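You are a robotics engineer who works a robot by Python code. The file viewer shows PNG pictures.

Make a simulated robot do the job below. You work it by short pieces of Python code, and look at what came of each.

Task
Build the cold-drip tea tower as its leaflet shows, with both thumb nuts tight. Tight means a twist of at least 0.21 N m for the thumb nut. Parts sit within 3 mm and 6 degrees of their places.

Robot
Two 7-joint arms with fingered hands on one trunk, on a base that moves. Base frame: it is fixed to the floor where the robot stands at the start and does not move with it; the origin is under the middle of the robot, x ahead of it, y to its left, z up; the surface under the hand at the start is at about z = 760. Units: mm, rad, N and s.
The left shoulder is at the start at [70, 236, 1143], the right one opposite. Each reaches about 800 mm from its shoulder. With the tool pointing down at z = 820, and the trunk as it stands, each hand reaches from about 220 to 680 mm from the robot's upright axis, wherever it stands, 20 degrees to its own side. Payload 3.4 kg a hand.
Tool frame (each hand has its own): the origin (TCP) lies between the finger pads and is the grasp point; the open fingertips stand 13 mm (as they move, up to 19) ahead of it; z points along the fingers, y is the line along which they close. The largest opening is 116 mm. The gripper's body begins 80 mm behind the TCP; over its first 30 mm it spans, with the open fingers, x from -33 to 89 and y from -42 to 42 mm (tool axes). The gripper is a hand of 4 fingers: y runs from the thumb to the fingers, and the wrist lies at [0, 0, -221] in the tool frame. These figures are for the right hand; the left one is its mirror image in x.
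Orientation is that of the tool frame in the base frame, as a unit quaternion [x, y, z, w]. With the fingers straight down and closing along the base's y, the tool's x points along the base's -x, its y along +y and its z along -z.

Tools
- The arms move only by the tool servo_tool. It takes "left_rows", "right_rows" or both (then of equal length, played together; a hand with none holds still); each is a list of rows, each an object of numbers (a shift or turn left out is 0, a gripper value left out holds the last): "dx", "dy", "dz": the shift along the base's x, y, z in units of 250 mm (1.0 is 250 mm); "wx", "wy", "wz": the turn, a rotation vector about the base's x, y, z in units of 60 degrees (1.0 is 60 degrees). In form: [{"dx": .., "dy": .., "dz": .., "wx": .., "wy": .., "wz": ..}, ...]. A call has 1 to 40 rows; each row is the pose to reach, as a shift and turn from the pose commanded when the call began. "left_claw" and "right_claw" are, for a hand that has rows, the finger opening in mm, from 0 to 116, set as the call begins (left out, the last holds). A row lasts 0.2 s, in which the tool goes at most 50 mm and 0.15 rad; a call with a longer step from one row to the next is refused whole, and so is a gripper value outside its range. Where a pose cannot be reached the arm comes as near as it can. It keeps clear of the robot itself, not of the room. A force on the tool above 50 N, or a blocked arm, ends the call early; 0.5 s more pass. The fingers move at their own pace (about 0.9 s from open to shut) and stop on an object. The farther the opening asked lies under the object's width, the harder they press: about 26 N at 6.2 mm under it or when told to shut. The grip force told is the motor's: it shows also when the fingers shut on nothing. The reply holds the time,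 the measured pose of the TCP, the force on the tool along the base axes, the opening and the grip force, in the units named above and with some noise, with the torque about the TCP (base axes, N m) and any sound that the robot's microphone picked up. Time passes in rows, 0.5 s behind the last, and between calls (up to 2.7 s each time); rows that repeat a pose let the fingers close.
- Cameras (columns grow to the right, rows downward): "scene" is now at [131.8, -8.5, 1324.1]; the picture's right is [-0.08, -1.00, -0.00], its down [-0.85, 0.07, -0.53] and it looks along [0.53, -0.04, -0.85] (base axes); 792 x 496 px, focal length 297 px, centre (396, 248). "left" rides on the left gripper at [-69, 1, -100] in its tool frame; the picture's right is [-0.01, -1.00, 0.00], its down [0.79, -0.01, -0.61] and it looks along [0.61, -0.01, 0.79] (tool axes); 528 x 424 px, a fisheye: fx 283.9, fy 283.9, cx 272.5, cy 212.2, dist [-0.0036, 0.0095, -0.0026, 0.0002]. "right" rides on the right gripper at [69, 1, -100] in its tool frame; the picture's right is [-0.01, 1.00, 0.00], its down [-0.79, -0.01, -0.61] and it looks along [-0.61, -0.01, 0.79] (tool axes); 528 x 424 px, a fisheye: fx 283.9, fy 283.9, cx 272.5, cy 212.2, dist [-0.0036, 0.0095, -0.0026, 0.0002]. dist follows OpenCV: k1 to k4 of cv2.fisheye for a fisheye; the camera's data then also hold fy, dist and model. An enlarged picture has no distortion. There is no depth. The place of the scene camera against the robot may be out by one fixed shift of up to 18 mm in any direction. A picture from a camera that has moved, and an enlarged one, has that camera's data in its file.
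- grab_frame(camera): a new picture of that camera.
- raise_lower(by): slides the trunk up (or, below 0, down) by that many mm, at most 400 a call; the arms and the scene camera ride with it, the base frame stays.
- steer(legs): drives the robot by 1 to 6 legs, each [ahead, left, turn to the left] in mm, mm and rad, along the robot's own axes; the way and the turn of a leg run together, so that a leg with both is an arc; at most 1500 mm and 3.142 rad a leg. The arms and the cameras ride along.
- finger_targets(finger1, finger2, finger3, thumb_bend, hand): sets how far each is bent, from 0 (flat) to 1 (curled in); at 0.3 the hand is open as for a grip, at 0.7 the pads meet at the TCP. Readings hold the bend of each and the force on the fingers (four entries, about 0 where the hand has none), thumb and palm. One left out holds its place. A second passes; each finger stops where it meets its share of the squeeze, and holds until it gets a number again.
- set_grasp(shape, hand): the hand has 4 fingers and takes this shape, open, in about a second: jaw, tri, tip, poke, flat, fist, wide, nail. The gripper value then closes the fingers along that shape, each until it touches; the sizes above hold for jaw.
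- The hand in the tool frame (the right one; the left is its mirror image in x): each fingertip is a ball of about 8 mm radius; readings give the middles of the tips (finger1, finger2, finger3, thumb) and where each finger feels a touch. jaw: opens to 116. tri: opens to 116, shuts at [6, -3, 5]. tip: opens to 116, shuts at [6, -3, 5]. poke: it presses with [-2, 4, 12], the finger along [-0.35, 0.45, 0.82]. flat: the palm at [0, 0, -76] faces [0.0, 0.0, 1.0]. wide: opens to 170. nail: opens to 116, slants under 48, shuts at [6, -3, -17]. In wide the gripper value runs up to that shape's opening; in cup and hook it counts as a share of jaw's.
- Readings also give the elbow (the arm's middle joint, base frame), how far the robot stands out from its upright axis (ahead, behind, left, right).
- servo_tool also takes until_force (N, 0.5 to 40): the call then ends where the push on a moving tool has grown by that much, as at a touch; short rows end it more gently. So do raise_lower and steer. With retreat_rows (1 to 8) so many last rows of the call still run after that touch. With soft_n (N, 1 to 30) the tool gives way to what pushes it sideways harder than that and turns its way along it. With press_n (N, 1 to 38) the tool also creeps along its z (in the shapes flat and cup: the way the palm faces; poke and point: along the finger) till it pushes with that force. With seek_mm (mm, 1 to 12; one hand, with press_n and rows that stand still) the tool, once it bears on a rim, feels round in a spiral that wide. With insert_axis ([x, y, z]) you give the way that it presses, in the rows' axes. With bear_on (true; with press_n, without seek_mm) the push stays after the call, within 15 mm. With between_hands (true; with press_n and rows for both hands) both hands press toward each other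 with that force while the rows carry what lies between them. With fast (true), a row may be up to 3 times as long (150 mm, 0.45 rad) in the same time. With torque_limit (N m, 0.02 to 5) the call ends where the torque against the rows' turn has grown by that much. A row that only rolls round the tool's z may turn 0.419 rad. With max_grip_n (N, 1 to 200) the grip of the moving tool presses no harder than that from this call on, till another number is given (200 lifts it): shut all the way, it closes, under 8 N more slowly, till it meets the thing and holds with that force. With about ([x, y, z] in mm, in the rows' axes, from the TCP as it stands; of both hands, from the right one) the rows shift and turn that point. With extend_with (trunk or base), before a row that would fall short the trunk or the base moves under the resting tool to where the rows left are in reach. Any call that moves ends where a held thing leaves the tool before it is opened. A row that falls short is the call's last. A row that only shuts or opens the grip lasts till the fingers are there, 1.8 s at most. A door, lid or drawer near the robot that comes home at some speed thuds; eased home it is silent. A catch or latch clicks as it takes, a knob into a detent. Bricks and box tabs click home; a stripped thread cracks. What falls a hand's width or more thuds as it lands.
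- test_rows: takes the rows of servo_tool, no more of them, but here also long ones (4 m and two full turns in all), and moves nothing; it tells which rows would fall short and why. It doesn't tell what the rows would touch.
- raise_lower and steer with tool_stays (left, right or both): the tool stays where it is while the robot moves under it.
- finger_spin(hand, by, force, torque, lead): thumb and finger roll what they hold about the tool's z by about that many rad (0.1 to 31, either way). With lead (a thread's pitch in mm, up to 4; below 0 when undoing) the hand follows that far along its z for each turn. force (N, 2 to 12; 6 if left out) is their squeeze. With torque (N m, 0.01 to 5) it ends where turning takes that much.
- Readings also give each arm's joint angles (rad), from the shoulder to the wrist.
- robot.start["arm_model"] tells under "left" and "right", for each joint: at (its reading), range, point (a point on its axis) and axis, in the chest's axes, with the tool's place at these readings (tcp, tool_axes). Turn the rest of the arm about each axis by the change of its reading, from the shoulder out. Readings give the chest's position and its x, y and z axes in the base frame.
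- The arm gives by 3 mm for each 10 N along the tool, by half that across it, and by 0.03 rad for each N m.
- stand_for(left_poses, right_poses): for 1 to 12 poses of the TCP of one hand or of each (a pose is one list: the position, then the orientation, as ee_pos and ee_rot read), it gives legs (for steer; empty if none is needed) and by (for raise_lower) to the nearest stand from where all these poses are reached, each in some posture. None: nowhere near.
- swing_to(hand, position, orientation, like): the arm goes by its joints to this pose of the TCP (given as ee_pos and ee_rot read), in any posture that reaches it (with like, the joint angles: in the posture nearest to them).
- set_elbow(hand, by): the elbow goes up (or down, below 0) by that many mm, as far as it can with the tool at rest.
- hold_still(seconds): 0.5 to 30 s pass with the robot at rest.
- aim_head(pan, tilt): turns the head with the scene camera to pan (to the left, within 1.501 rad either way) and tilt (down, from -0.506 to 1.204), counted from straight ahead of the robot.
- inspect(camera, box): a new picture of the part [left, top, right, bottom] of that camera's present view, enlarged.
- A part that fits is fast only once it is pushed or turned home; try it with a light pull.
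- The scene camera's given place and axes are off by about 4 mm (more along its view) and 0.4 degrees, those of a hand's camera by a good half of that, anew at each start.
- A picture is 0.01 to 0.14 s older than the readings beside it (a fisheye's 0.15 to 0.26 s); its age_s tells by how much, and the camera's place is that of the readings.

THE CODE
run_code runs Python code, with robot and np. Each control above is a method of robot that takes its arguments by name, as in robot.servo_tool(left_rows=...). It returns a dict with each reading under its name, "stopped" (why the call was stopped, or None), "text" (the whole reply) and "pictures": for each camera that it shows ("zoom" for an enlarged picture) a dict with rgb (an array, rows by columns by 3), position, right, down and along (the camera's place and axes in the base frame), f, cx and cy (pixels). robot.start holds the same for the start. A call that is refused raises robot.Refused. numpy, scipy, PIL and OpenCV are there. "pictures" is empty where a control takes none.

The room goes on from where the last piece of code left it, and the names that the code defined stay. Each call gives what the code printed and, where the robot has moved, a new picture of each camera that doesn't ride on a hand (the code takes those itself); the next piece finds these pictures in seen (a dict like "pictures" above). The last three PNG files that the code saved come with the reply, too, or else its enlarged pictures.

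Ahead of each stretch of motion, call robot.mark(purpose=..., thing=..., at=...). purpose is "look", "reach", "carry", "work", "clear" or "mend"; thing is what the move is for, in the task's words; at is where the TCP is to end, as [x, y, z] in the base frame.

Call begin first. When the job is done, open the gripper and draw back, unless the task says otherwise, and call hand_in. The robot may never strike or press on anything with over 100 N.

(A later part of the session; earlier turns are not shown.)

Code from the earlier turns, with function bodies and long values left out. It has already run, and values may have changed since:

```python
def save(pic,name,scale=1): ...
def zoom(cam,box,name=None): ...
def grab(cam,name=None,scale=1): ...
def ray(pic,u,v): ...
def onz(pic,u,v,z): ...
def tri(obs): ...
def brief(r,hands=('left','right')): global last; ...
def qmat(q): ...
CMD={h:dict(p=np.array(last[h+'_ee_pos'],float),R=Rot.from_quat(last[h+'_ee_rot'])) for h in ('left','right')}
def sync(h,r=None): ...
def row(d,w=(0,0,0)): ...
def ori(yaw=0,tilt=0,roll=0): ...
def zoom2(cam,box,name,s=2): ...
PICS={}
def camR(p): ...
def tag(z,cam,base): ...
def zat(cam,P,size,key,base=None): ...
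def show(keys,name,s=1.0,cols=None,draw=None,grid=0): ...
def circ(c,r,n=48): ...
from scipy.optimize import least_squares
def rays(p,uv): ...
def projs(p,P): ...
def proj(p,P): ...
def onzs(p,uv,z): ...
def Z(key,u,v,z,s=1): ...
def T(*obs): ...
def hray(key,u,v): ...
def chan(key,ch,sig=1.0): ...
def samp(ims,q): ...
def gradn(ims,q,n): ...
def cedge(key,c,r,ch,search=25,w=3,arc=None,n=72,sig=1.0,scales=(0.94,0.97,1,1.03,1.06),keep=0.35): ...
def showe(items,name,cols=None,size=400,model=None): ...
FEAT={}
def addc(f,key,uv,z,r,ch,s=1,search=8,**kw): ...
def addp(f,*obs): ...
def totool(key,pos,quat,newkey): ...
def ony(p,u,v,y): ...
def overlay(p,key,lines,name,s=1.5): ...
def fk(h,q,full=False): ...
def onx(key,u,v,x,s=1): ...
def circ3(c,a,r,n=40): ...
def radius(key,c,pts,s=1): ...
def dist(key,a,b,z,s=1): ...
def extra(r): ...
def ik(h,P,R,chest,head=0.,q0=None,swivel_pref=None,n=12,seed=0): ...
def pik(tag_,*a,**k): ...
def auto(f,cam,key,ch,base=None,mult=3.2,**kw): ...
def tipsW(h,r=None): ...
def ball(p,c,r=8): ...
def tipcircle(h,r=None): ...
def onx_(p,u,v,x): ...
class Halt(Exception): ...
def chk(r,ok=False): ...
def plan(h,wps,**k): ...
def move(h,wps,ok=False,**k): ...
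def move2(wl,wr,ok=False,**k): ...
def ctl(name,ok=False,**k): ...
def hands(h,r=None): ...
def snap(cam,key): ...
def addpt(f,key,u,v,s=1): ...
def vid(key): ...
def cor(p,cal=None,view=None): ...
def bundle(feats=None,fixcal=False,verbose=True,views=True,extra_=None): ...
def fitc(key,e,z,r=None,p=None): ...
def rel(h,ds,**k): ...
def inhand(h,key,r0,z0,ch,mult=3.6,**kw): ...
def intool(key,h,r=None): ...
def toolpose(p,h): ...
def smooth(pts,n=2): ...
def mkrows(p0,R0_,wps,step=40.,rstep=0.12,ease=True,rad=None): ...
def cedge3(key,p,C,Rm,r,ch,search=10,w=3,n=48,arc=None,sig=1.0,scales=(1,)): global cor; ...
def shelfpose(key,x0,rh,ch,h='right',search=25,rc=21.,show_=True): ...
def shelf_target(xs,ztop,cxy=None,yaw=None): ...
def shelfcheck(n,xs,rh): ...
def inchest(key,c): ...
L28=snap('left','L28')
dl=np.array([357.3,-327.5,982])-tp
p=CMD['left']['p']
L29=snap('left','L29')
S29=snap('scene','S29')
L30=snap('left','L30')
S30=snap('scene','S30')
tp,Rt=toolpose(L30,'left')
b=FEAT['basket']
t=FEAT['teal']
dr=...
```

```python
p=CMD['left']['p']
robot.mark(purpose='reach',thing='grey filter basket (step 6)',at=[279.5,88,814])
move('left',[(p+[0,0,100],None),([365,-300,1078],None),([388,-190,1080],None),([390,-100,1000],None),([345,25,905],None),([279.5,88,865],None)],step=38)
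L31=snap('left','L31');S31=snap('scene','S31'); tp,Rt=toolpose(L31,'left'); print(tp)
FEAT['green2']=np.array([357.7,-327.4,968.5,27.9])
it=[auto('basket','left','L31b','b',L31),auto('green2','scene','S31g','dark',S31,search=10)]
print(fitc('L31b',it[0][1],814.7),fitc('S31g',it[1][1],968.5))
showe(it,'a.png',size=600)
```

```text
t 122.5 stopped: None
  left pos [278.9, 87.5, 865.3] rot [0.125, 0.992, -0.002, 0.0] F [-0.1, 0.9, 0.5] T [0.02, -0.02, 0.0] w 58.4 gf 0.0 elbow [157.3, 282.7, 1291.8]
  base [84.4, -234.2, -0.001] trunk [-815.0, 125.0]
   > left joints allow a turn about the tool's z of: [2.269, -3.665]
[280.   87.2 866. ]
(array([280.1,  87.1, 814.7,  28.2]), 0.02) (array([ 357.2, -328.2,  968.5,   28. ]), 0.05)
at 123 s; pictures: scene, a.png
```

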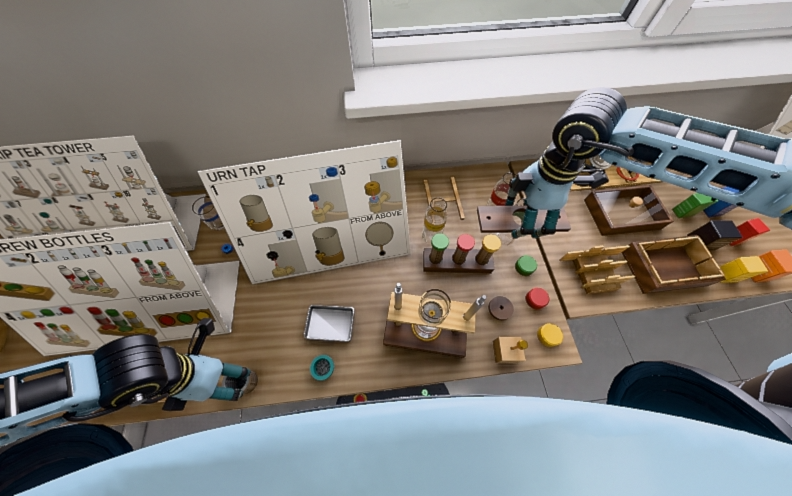

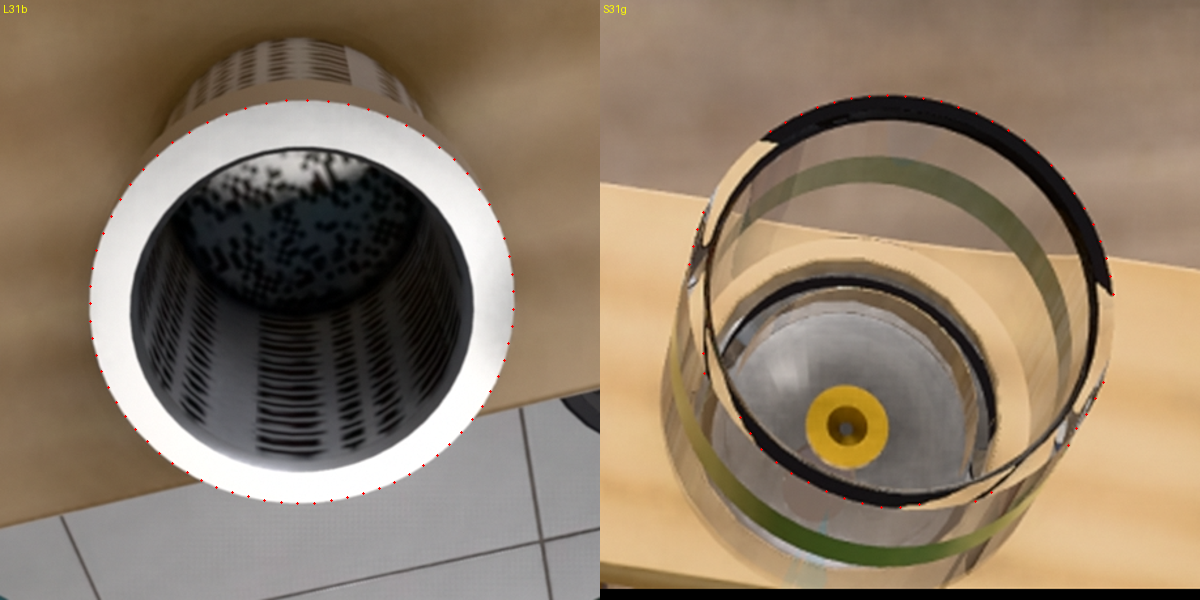

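```python
rel('left',[[0.1,-0.1,-52]],step=20)
rel('left',[[0,0,0]],claw=0,max_grip_n=6)
hands('left')
xb,i1=inhand('left','L32',28.1,-0.5,'b')
robot.mark(purpose='carry',thing='grey filter basket into the green glass',at=[357,-328,978])
rel('left',[[0,0,10]],step=5,quiet=True);hands('left')
xb,i2=inhand('left','L33',28.1,-0.5,'b')
showe([i1,i2],'a.png',size=500)
```

```text
t 123.8 stopped: None
  left pos [279.7, 87.9, 814.1] rot [0.125, 0.992, -0.002, -0.001] F [0.1, 0.1, -0.3] T [-0.01, 0.03, 0.01] w 58.4 gf 0.0 elbow [191.9, 278.5, 1259.4]
  base [84.4, -234.2, -0.001] trunk [-815.0, 125.0]
   > left joints allow a turn about the tool's z of: [2.443, -3.665]
t 125.3 stopped: None
  left pos [279.3, 87.8, 813.9] rot [0.125, 0.992, -0.001, 0.0] F [1.5, 0.1, 1.1] T [-0.01, 0.01, -0.01] w 39.4 gf 5.6 elbow [191.9, 278.5, 1259.4]
  base [84.4, -234.2, -0.001] trunk [-815.0, 125.0]
   > left joints allow a turn about the tool's z of: [2.443, -3.665]
  left tips [[-18.8, 27.1, 4.9], [18.6, 28.7, 4.8], [18.8, -28.2, 4.7], [-19.2, -28.4, 4.7]] forces [4.9, 4.5, 4.8, 0.0, 4.4, 0.0] bend [0.57, 0.57, 0.56, 0.56] touch [[-16.5, 21.6, 4.6], [15.4, 22.5, 4.4], [15.8, -23.8, 5.7], [-15.3, -22.9, 5.5]]
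in hand [ 0.8  0.6 -1.1] res 0.06 tips circle (array([ 0.4, -0.3]), np.float64(33.84610122843328))
   > left joints allow a turn about the tool's z of: [2.443, -3.665]
  left tips [[-18.8, 27.1, 4.9], [18.6, 28.7, 4.8], [18.8, -28.2, 4.7], [-19.2, -28.4, 4.7]] forces [4.9, 4.5, 5.0, 0.0, 4.4, 0.1] bend [0.57, 0.57, 0.56, 0.56] touch [[-16.1, 21.9, 5.8], [14.8, 24.2, 4.7], [15.9, -23.3, 4.6], [-15.2, -22.6, 4.8]]
in hand [ 0.8  0.5 -1. ] res 0.05 tips circle (array([ 0.4, -0.3]), np.float64(33.84610122843328))
at 126 s; pictures: scene, a.png
```

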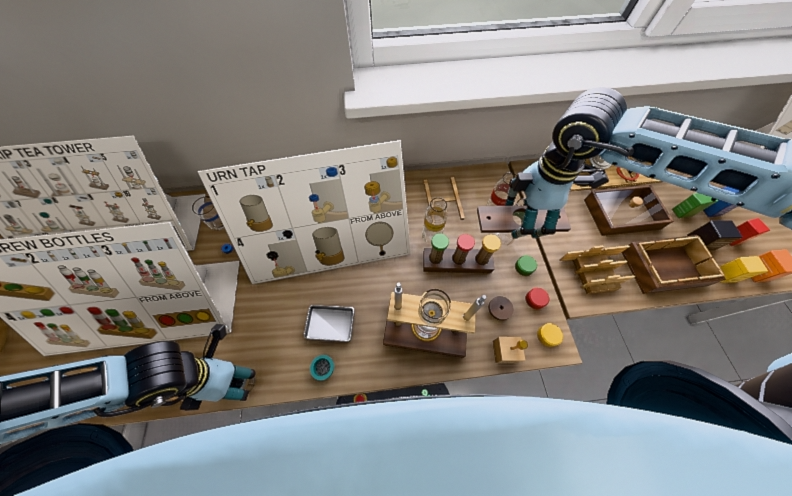

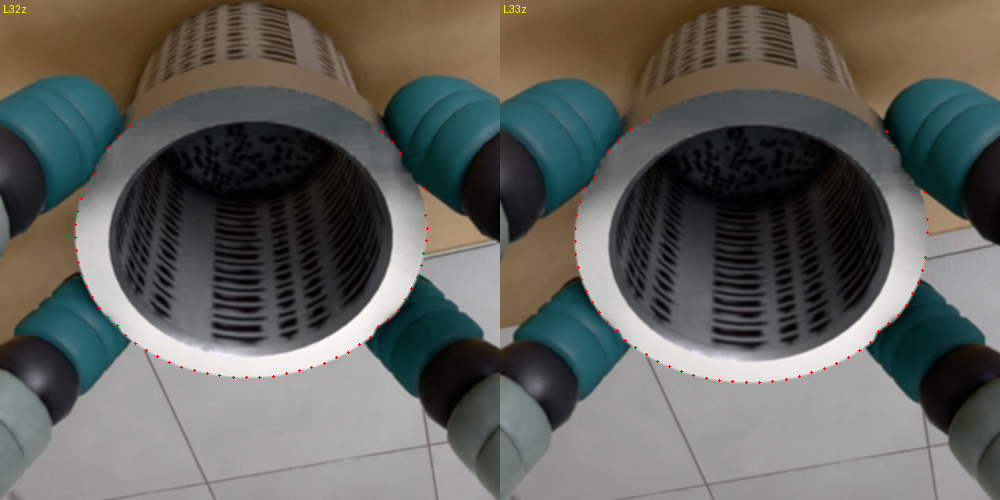

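```python
move('left',[([285,85,870],None),([348,25,915],None),([392,-100,1020],None),([390,-180,1105],None),([364,-305,1112],None),([357.5,-328.5,1090],None),([357.5,-328.5,1028],None)],step=36)
hands('left')
```

```text
t 131.5 stopped: None
  left pos [357.5, -329.0, 1028.4] rot [0.125, 0.992, -0.001, 0.0] F [0.0, -0.2, 0.8] T [0.01, -0.02, 0.0] w 39.1 gf 5.8 elbow [427.3, -34.7, 1278.5]
  base [84.4, -234.2, -0.001] trunk [-815.0, 125.0]
   > left joints allow a turn about the tool's z of: [2.967, -2.967]
  left tips [[-18.8, 27.1, 4.9], [19.0, 26.5, 3.3], [18.8, -28.2, 4.7], [-19.2, -28.4, 4.7]] forces [5.2, 4.8, 5.0, 0.0, 4.8, 0.0] bend [0.57, 0.57, 0.56, 0.56] touch [[-15.6, 22.7, 5.1], [15.0, 22.1, 5.7], [15.6, -22.9, 4.9], [-15.8, -22.8, 5.1]]
at 132 s; pictures: scene
```

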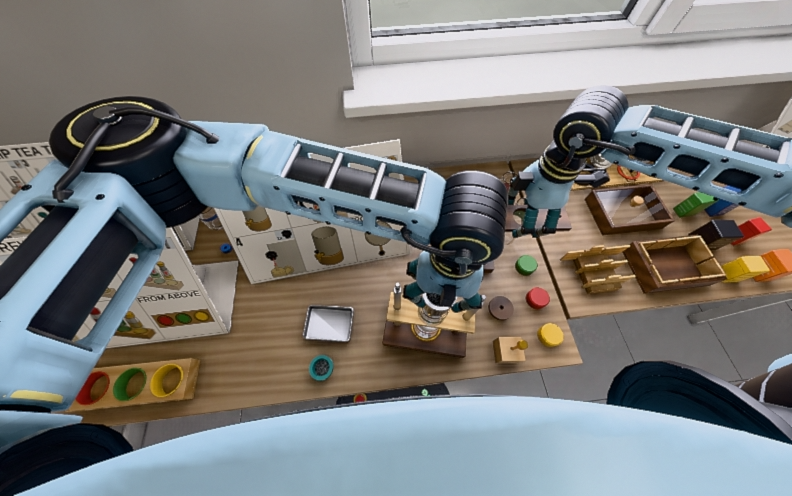

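```python
xb,i2=inhand('left','L34',28.1,-0.5,'b')
L34=PICS['L34'];S34=snap('scene','S34'); tp,Rt=toolpose(L34,'left'); foot=tp+Rt@(xb+[0,0,54]); print('tool',tp,'foot',foot)
zat('left',[357,-328,972],85,'L34t',L34);zat('scene',[357,-328,975],120,'S34t',S34)
dr=[(circ([357.2,-328.2,968.5],28),'red'),(circ(foot,24),'cyan')]
show(['L34t'],'a.png',1.8,draw=dr,grid=90);show(['S34t'],'b.png',1.6,draw=dr,grid=80)
```

```text
in hand [2.3 0.5 0.8] res 0.11 tips circle (array([-0.3, -0.8]), np.float64(33.44048308383689))
tool [ 359.8 -328.8 1027.8] foot [ 357.8 -327.8  973.1]
at 132 s; pictures: a.png, b.png
```

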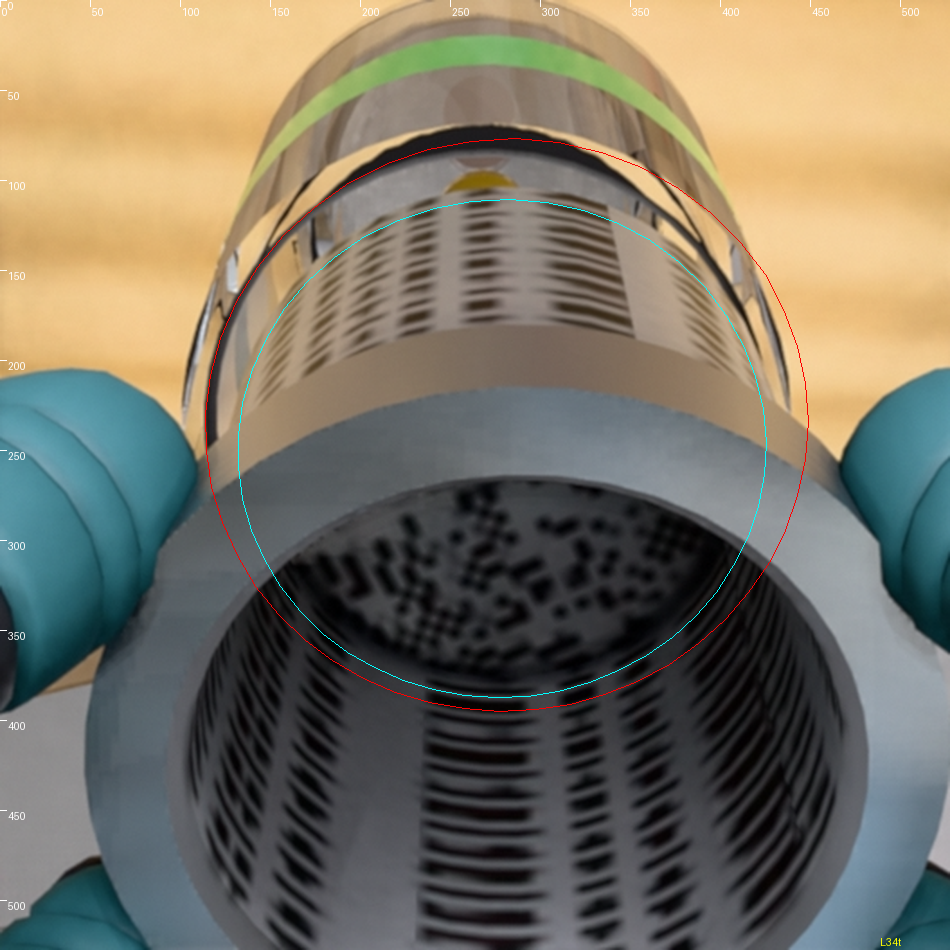

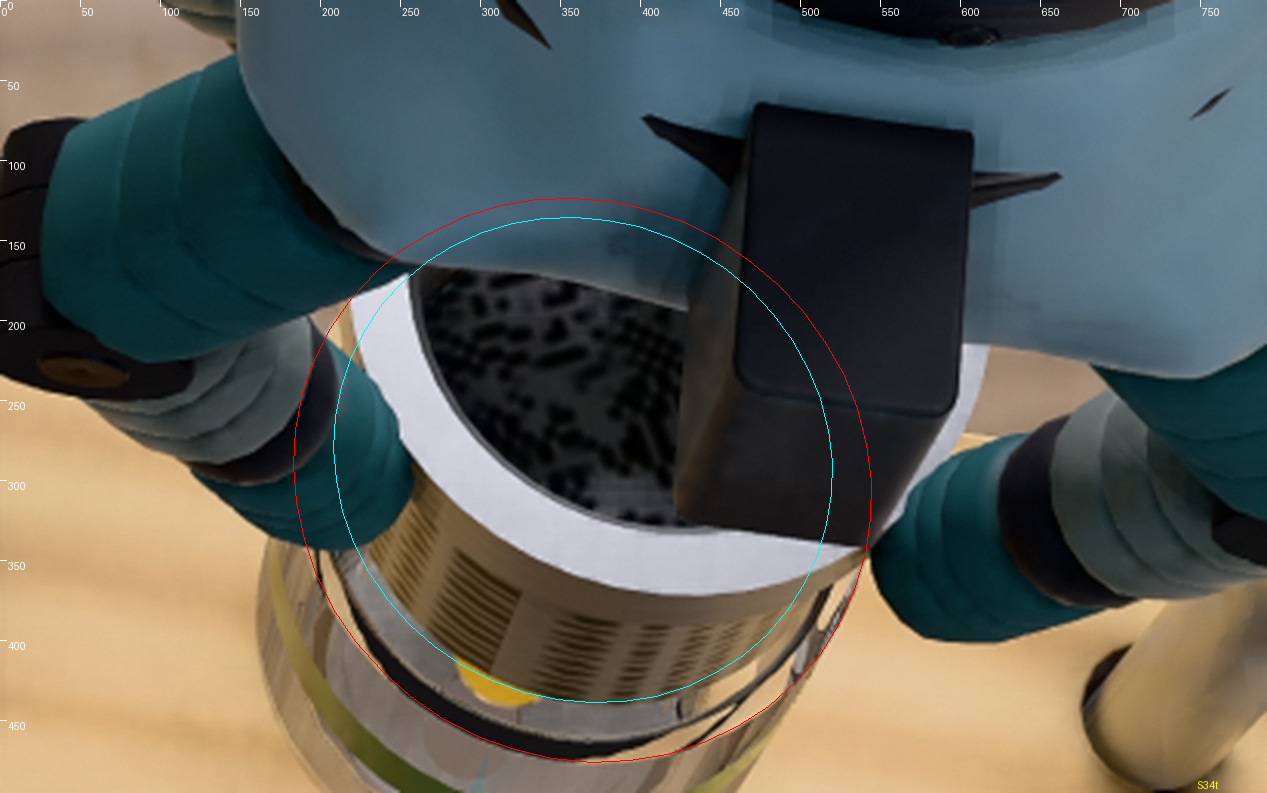

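```python
r=rel('left',[[-0.5,0.3,-3],[-0.5,0.3,-56]],step=4.5,until_force=2.5,ok=True,ease=False)
hands('left')
L35=snap('left','L35');S35=snap('scene','S35'); tp,Rt=toolpose(L35,'left'); print(tp)
zat('left',tp-[0,0,10],100,'L35t',L35);zat('scene',tp-[0,0,20],130,'S35t',S35)
show(['L35t','S35t'],'a.png',1)
```

```text
t 134.8 stopped: stopped in row 13 (left hand): the force on the tool changed by as much as was asked; the commanded pose now lies on the row's line, as far along as the tool got
  left pos [357.1, -327.7, 979.1] rot [0.125, 0.992, -0.001, -0.001] F [-1.3, -0.5, 0.0] T [-0.04, -0.05, 0.01] w 38.9 gf 5.8 elbow [422.6, -34.5, 1254.4]
  base [84.4, -234.2, -0.001] trunk [-812.0, 128.0]
   > left joints allow a turn about the tool's z of: [2.967, -3.316]
   > stopped in row 13 (left hand): the force on the tool changed by as much as was asked; the commanded pose now lies on the row's line, as far along as the tool got
  left tips [[-18.8, 27.1, 4.9], [19.3, 27.3, 5.2], [18.8, -27.9, 4.0], [-18.4, -25.8, 3.7]] forces [5.7, 4.4, 5.5, 0.0, 4.6, 0.0] bend [0.57, 0.57, 0.57, 0.56] touch [[-16.2, 22.4, 5.3], [15.3, 23.3, 4.7], [15.9, -23.5, 3.6], [-15.3, -23.4, 4.0]]
[ 358.8 -327.   979.1]
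at 135 s; pictures: scene, a.png
```

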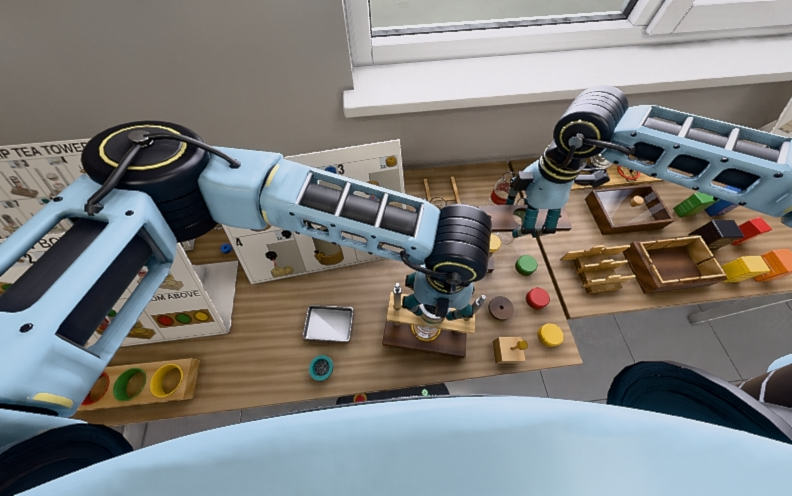

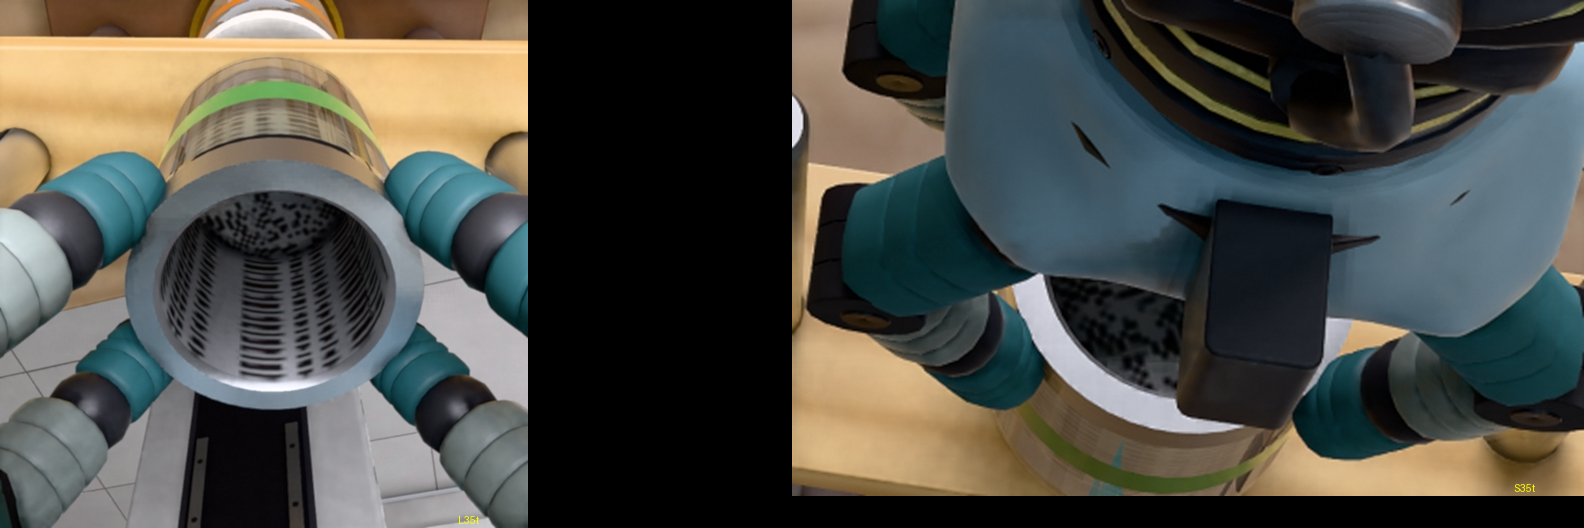

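```python
robot.mark(purpose='clear',thing='grey filter basket',at=[357,-328,1075])
rel('left',[[0,0,0]],claw=56,quiet=True)
p=CMD['left']['p']
robot.mark(purpose='reach',thing='teal cup (step 7)',at=[291.2,-83.2,780.5])
move('left',[(p+[0,0,80],None),([365,-300,1078],None),([385,-185,1078],None),([380,-110,1000],None),([320,-88,900],None),([291.2,-83.2,830],None)],step=38)
L36=snap('left','L36');S36=snap('scene','S36'); tp,Rt=toolpose(L36,'left'); print(tp)
FEAT['basket2']=np.array([357.3,-328,978.3,28])
it=[auto('teal','left','L36b','teal',L36),auto('basket2','scene','S36g','grey',S36,search=10)]
ct=fitc('L36b',it[0][1],781.2);print(ct,fitc('S36g',it[1][1],978.3))
showe(it,'a.png',size=600)
```

```text
> left joints allow a turn about the tool's z of: [2.967, -3.316]
t 139.7 stopped: None
  left pos [288.8, -83.2, 829.3] rot [0.125, 0.992, -0.001, -0.001] F [0.1, -0.5, 0.0] T [0.02, 0.0, 0.01] w 55.8 gf 0.1 elbow [322.6, 187.5, 1187.7]
  base [84.4, -234.2, -0.001] trunk [-812.0, 128.0]
   > left joints allow a turn about the tool's z of: [3.316, -3.665]
[291.  -81.3 830.1]
(array([292.2, -81.7, 781.2,  26.3]), 0.03) (array([ 356.4, -327.5,  978.3,   28.1]), 0.03)
at 140 s; pictures: scene, a.png
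```

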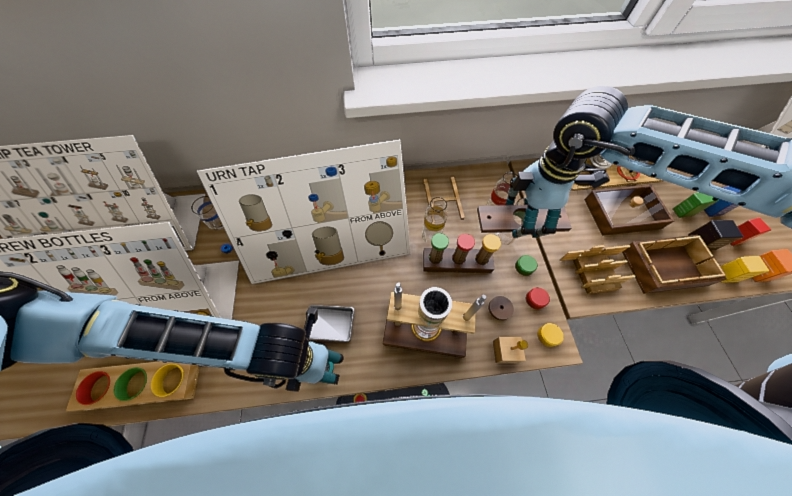

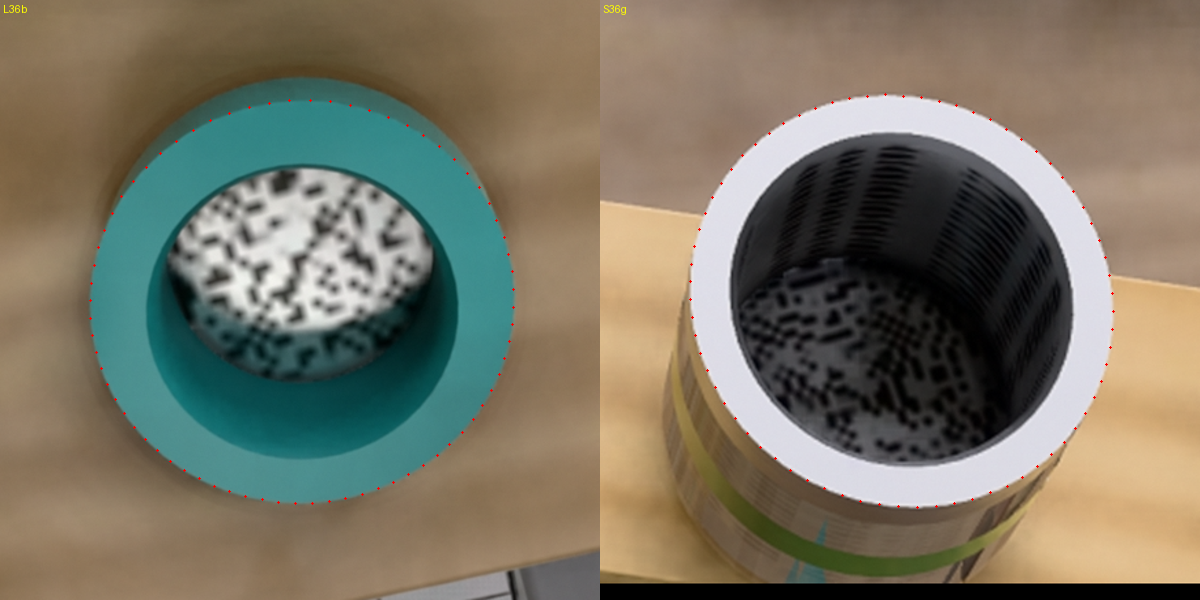

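```python
rel('left',[[1.2,-0.4,-49.5]],step=20)
rel('left',[[0,0,0]],claw=0,max_grip_n=4.5)
hands('left')
xb,i1=inhand('left','L37',26.1,-0.5,'teal')
robot.mark(purpose='carry',thing='teal cup into the basket',at=[356.5,-327.6,988])
rel('left',[[0,0,10]],step=5,quiet=True);hands('left')
xb,i2=inhand('left','L38',26.1,-0.5,'teal')
showe([i1,i2],'a.png',size=500)
```

```text
t 140.9 stopped: None
  left pos [290.9, -82.7, 780.4] rot [0.125, 0.992, -0.001, -0.001] F [-0.1, -0.2, -0.5] T [0.02, -0.02, 0.0] w 55.8 gf 0.0 elbow [322.6, 173.1, 1163.5]
  base [84.4, -234.2, -0.001] trunk [-812.0, 128.0]
   > left joints allow a turn about the tool's z of: [3.316, -3.665]
t 142.3 stopped: None
  left pos [291.1, -82.5, 780.3] rot [0.125, 0.992, -0.001, -0.001] F [0.5, 0.0, 0.0] T [-0.02, 0.02, 0.01] w 36.4 gf 2.7 elbow [321.0, 171.1, 1166.0]
  base [84.4, -234.2, -0.001] trunk [-812.0, 128.0]
   > left joints allow a turn about the tool's z of: [3.316, -3.665]
  left tips [[-19.0, 26.4, 4.7], [19.4, 26.1, 5.1], [18.9, -25.7, 4.7], [-18.4, -26.2, 4.2]] forces [3.3, 3.5, 3.0, 0.0, 3.6, 0.0] bend [0.58, 0.58, 0.58, 0.57] touch [[-15.2, 20.5, 4.7], [15.3, 20.4, 4.6], [15.8, -20.9, 4.0], [-14.7, -19.6, 4.0]]
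in hand [ 1.   1.2 -2. ] res 0.05 tips circle (array([-0.1,  0.3]), np.float64(32.2428276617998))
   > left joints allow a turn about the tool's z of: [3.316, -3.665]
  left tips [[-19.0, 26.4, 4.7], [19.4, 26.1, 5.1], [18.9, -25.7, 4.7], [-18.2, -25.3, 4.4]] forces [2.9, 3.4, 2.6, 0.1, 3.5, 0.1] bend [0.58, 0.57, 0.58, 0.58] touch [[-15.1, 20.7, 4.5], [15.6, 21.2, 5.5], [15.4, -21.4, 4.9], [-14.4, -20.1, 4.1]]
in hand [ 1.   1.2 -2.2] res 0.06 tips circle (array([0.3, 0.6]), np.float64(32.03093321362343))
at 144 s; pictures: scene, a.png
```

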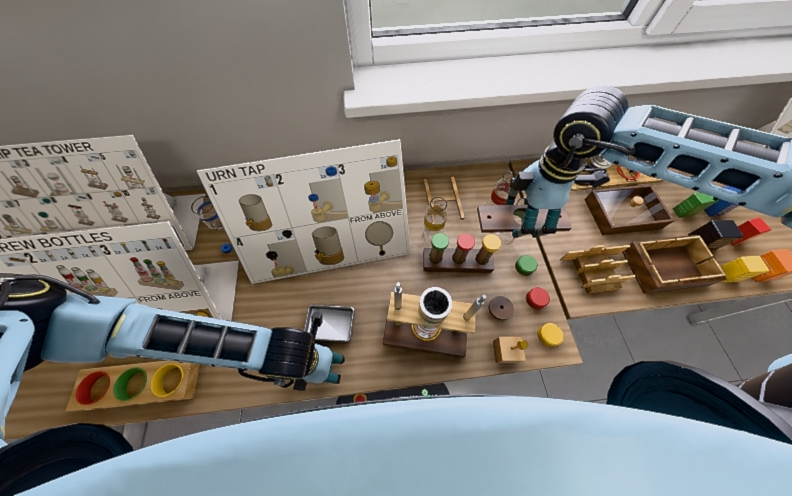

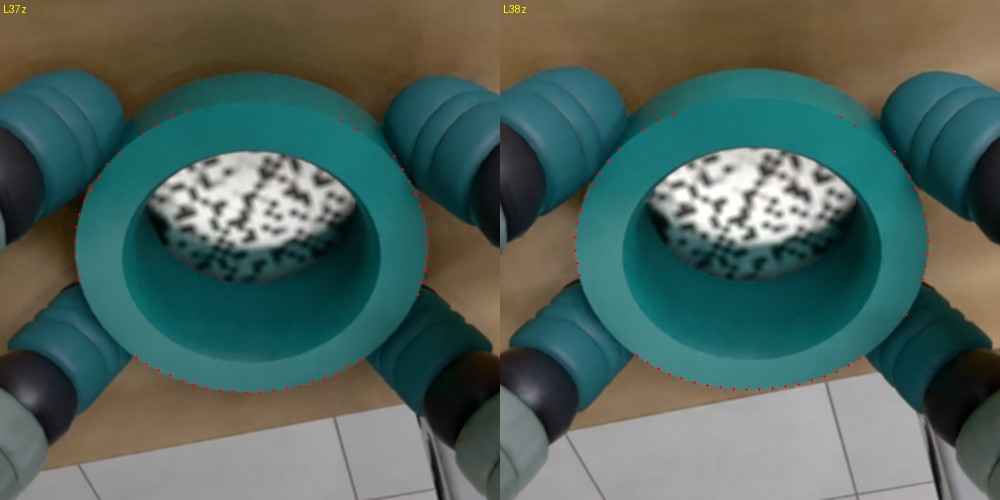

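```python
move('left',[([295,-84,830],None),([325,-88,905],None),([382,-110,1005],None),([386,-185,1082],None),([363,-305,1085],None),([356.8,-328,1062],None),([356.8,-328,1005],None)],step=36)
hands('left')
```

```text
t 148.4 stopped: None
  left pos [356.8, -327.8, 1004.2] rot [0.125, 0.992, -0.001, -0.001] F [-0.3, 0.0, 0.0] T [-0.01, -0.01, 0.0] w 34.3 gf 3.2 elbow [424.7, -31.6, 1271.5]
  base [84.4, -234.2, -0.001] trunk [-812.0, 128.0]
   > left joints allow a turn about the tool's z of: [2.967, -2.967]
  left tips [[-19.1, 25.0, 5.2], [19.4, 26.1, 5.1], [18.9, -25.7, 4.7], [-18.7, -25.0, 4.8]] forces [3.2, 3.3, 2.9, 0.0, 3.2, 0.1] bend [0.58, 0.58, 0.58, 0.58] touch [[-14.7, 20.9, 4.4], [14.9, 20.5, 4.9], [14.6, -20.9, 5.4], [-16.5, -20.4, 5.3]]
at 148 s; pictures: scene
```

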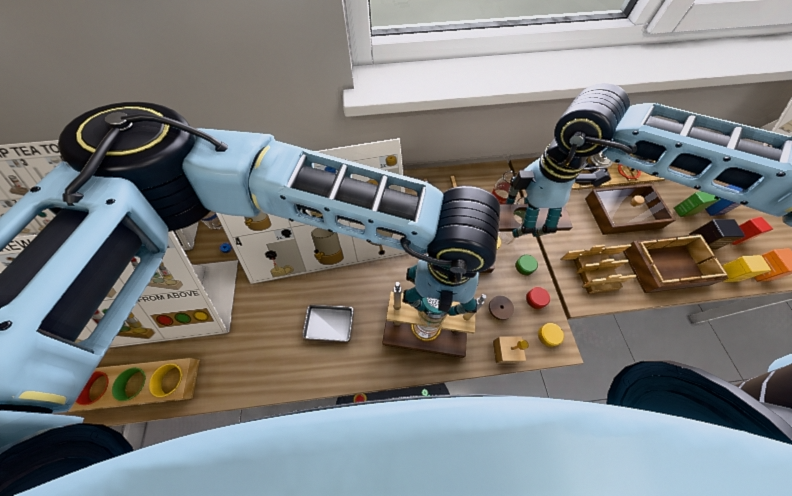

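```python
xb,i2=inhand('left','L39',26.1,-1.5,'teal')
L39=PICS['L39'];S39=snap('scene','S39'); tp,Rt=toolpose(L39,'left'); top=tp+Rt@xb; print('tool',tp,'top',top)
zat('left',[357,-328,988],90,'L39t',L39);zat('scene',[357,-328,990],120,'S39t',S39)
B2=np.array([356.4,-327.5,978.3])
e1=cedge('L39t',B2,28.1,'any',search=25,w=3,arc=[(-75,45)],scales=(1,))
e2=cedge('S39t',top,26.1,'any',search=25,w=3,arc=[(125,200)],scales=(1,))
print('hand cam: basket',fitc('L39t',e1,978.3,28.1),' scene: cup',fitc('S39t',e2,top[2],26.1))
dr=[(circ(B2,28.1),'red'),(circ(top,26.1),'cyan')]
show(['L39t','S39t'],'a.png',1,draw=dr);showe([('L39t',e1),('S39t',e2)],'b.png',size=500)
```

```text
in hand [ 0.9  1.  -1.9] res 0.09 tips circle (array([0.7, 0.3]), np.float64(31.785373440301754))
tool [ 358.2 -327.6 1005.2] top [ 357.5 -326.4 1007.1]
hand cam: basket (array([ 406.1, -350.3,  978.3,   28.1]), 3.66)  scene: cup (array([ 310.9, -306.5, 1007.1,   26.1]), 1.46)
at 148 s; pictures: a.png, b.png
```

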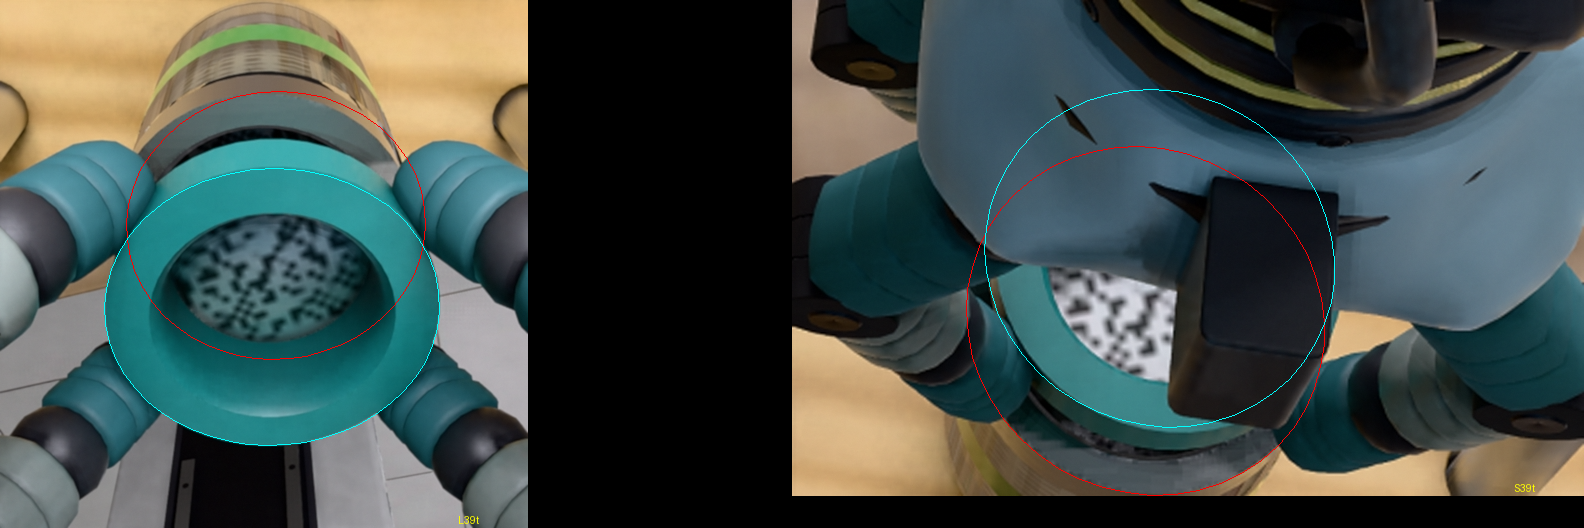

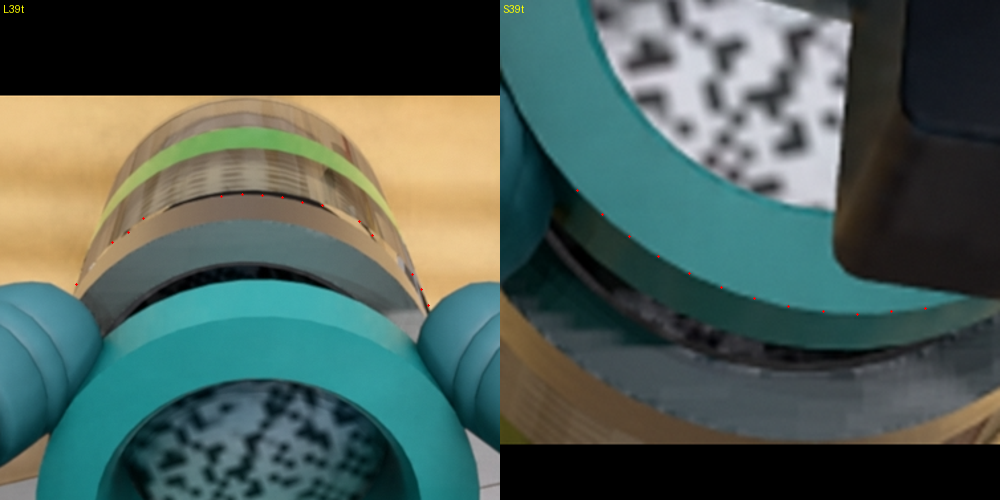

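```python
def fitc(key,e,z,r=None,p=None,c0=None):
    X=onzs(p or cor(PICS[key]),e,z)[:,:2]
    if c0 is None:
        s=np.linalg.lstsq(np.c_[2*X,np.ones(len(X))],(X**2).sum(1),rcond=None)[0]; c0=s[:2]
    c0=np.array(c0[:2],float)
    f=(lambda x:np.r_[np.hypot(*(X-x[:2]).T)-(r or x[2]),1e-6*x[2]])
    s=least_squares(f,np.r_[c0,np.hypot(*(X-c0).T).mean()],loss='soft_l1',f_scale=.2); return np.r_[s.x[:2],z,r or s.x[2]],round(float(np.median(np.abs(s.fun))),2)
e1=cedge('L39t',B2+[-.8,1.5,0],28.1,'b',search=3,w=4,arc=[(-70,40)],scales=(1,))
e3=cedge('S39t',B2,28.1,'b',search=4,w=3,arc=[(130,200)],scales=(1,))
print('hand cam: basket',fitc('L39t',e1,978.3,28.1,c0=B2),'cup',top)
print('scene: cup',fitc('S39t',e2,top[2],26.1,c0=B2),'basket',fitc('S39t',e3,978.3,28.1,c0=B2))
showe([('L39t',e1),('S39t',e3)],'b.png',size=500)
```

```text
hand cam: basket (array([ 356.3, -326.2,  978.3,   28.1]), 0.13) cup [ 357.5 -326.4 1007.1]
scene: cup (array([ 356.6, -327.8, 1007.1,   26.1]), 0.04) basket (array([ 356.5, -327.6,  978.3,   28.1]), 0.03)
at 148 s; pictures: b.png
```

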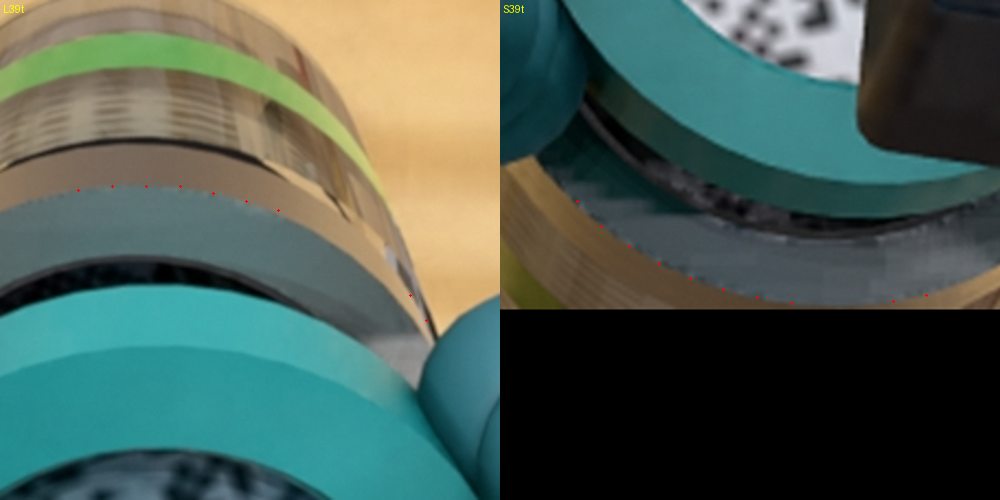

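```python
r=rel('left',[[-0.6,0.2,-3],[-0.6,0.2,-22]],step=3.5,until_force=2,ok=True,ease=False)
hands('left')
L40=snap('left','L40');S40=snap('scene','S40'); tp,Rt=toolpose(L40,'left'); print(tp)
zat('left',tp-[0,0,10],100,'L40t',L40);zat('scene',tp-[0,0,20],130,'S40t',S40)
show(['L40t','S40t'],'a.png',1)
```

```text
t 150.3 stopped: stopped in row 7 (left hand): the force on the tool changed by as much as was asked; the commanded pose now lies on the row's line, as far along as the tool got
  left pos [356.4, -327.4, 990.5] rot [0.125, 0.992, -0.001, 0.0] F [0.6, -0.7, 0.4] T [0.01, 0.03, 0.0] w 34.2 gf 3.7 elbow [422.7, -32.6, 1264.9]
  base [84.4, -234.2, -0.001] trunk [-810.0, 130.0]
   > left joints allow a turn about the tool's z of: [2.967, -2.967]
   > stopped in row 7 (left hand): the force on the tool changed by as much as was asked; the commanded pose now lies on the row's line, as far along as the tool got
  left tips [[-19.1, 25.0, 5.2], [19.4, 26.1, 5.1], [19.8, -24.9, 4.9], [-17.6, -25.5, 5.0]] forces [3.7, 3.6, 3.2, 0.0, 3.9, 0.0] bend [0.58, 0.58, 0.58, 0.58] touch [[-15.0, 21.0, 5.1], [16.0, 21.0, 5.3], [15.1, -19.9, 5.2], [-15.9, -19.7, 5.6]]
[ 357.4 -328.3  990.1]
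at 150 s; pictures: scene, a.png
```

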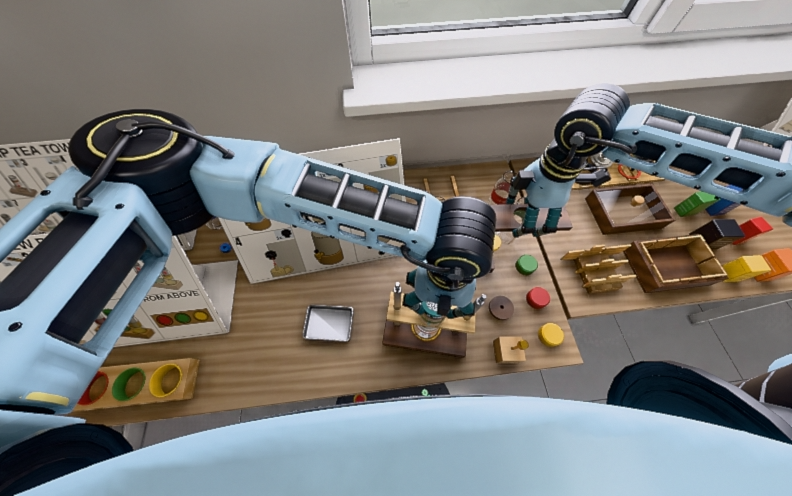

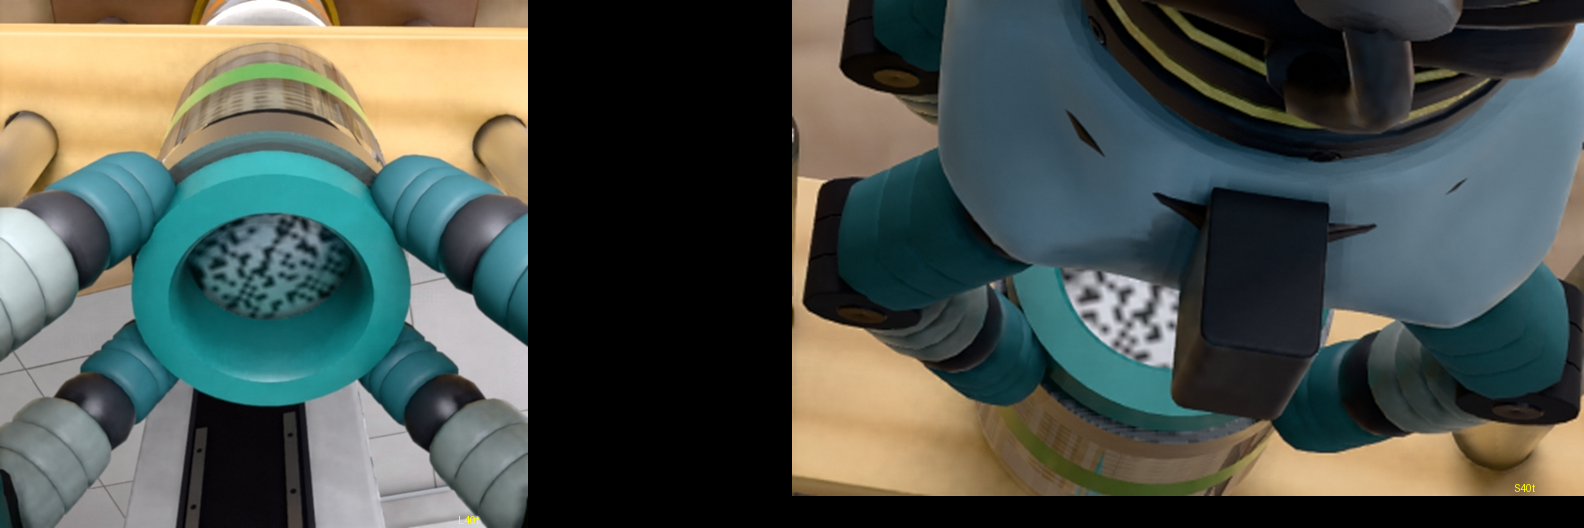

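```python
robot.mark(purpose='clear',thing='teal cup',at=[420,-70,1100])
rel('left',[[0,0,0]],claw=54,quiet=True)
p=CMD['left']['p']
move('left',[(p+[0,0,70],None),([372,-285,1088],None),([425,-70,1100],ori(-5))],step=38)
S41=snap('scene','S41')
FEAT['teal2']=np.array([356.5,-327.6,988.3,26.1])
it=[auto('teal2','scene','S41g','teal',S41,search=10,mult=4)]
print(fitc('S41g',it[0][1],988.3),fitc('S41g',it[0][1],991.3))
xd1=shelfpose('R41',[0,0,-2,-0.04,0,0],4.6,'dark',search=35)
show(['S41g'],'b.png',1.3); hands('right')
```

```text
> left joints allow a turn about the tool's z of: [2.967, -2.967]
t 154.2 stopped: None
  left pos [424.5, -70.6, 1099.3] rot [0.044, 0.999, -0.001, -0.001] F [0.2, -0.5, -1.1] T [0.01, 0.0, -0.01] w 54.0 gf 0.0 elbow [328.0, 223.3, 1306.3]
  base [84.4, -234.2, -0.001] trunk [-810.0, 130.0]
   > left joints allow a turn about the tool's z of: [2.618, -3.316]
(array([ 355.5, -327.2,  988.3,   26.1]), 0.03) (array([ 354.6, -326.7,  991.3,   25.9]), 0.03)
R41 shelf top centre in tool [ 0.4 -0.8 -2.7] rot deg [-0.7  0.7 -0. ] dr [0.13, 0.01] res 0.04
  right tips [[19.5, 33.2, 4.8], [-19.4, 32.7, 4.1], [-19.0, -33.8, 5.6], [19.7, -33.9, 4.4]] forces [6.9, 7.1, 7.3, 0.1, 6.7, 0.0] bend [0.53, 0.52, 0.52, 0.52] touch [[19.3, 27.5, 4.3], [-19.1, 27.7, 5.0], [-19.4, -28.3, 4.5], [19.6, -28.9, 3.8]]
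at 154 s; pictures: scene, a.png, b.png
```

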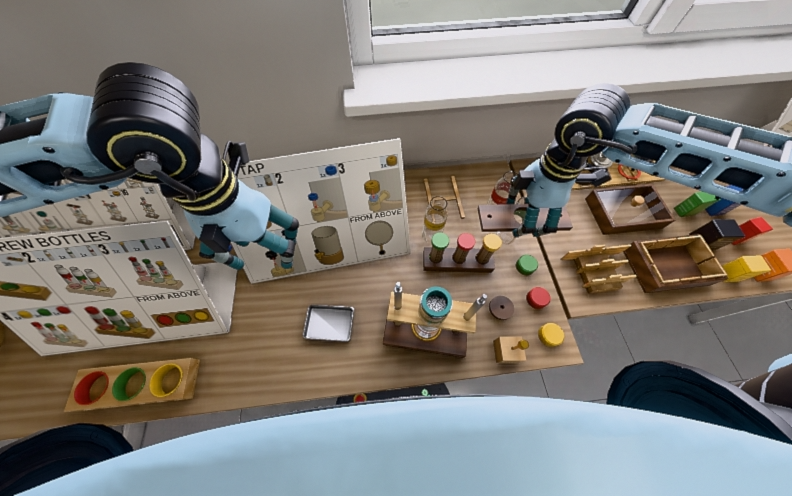

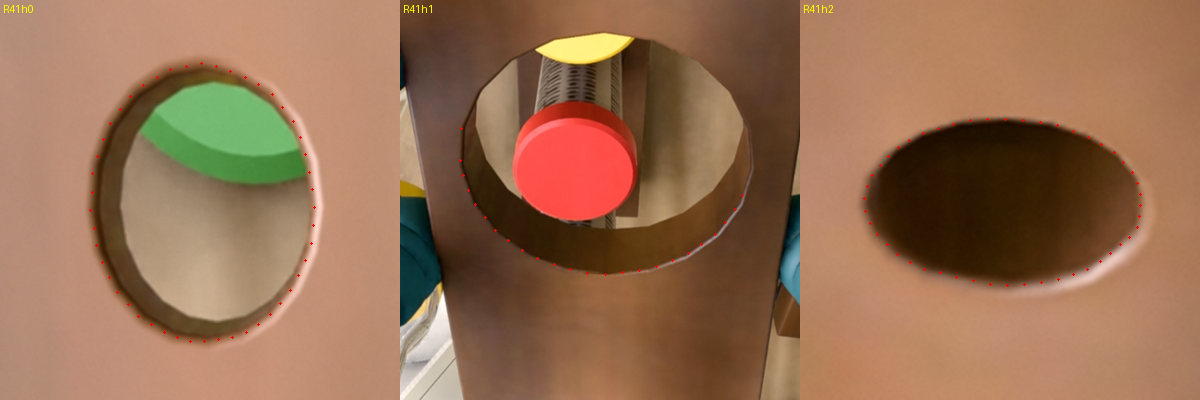

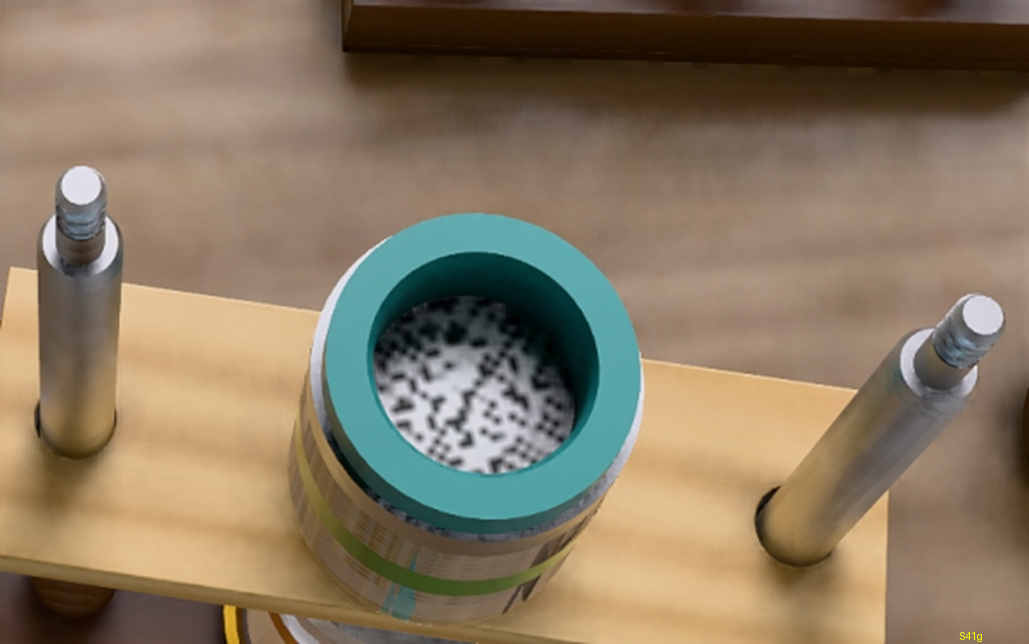

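```python
L41=snap('left','L41')
it=[auto('teal2','left','L41g','teal',L41,search=15,mult=3.5)]
bundle(feats=['teal2'],fixcal=True); showe(it,'c.png',size=500)
P1,Rt1=shelf_target(xd1,1059); print(P1)
robot.mark(purpose='carry',thing='dark shelf onto the rods (step 8)',at=[357,-328,1024])
move('right',[([470,-470,1050],ori(82)),(P1+[18,-18,18],Rt1),(P1,Rt1)],step=32)
```

```text
teal2 [ 355.4 -327.3  991.3   26. ] sd [0.6 0.8 1. ] {'S41g': 0.09, 'L41g': 0.1}
[ 356.7 -327.2 1056.3]
t 156.7 stopped: None
  right pos [354.7, -326.5, 1056.9] rot [-0.612, 0.791, -0.003, 0.008] F [-0.1, 0.5, 0.1] T [0.03, 0.01, 0.02] w 51.5 gf 8.0 elbow [374.5, -632.2, 1262.8]
  base [84.4, -234.2, -0.001] trunk [-810.0, 130.0]
   > right joints allow a turn about the tool's z of: [1.047, -4.887]
at 157 s; pictures: scene, c.png
```

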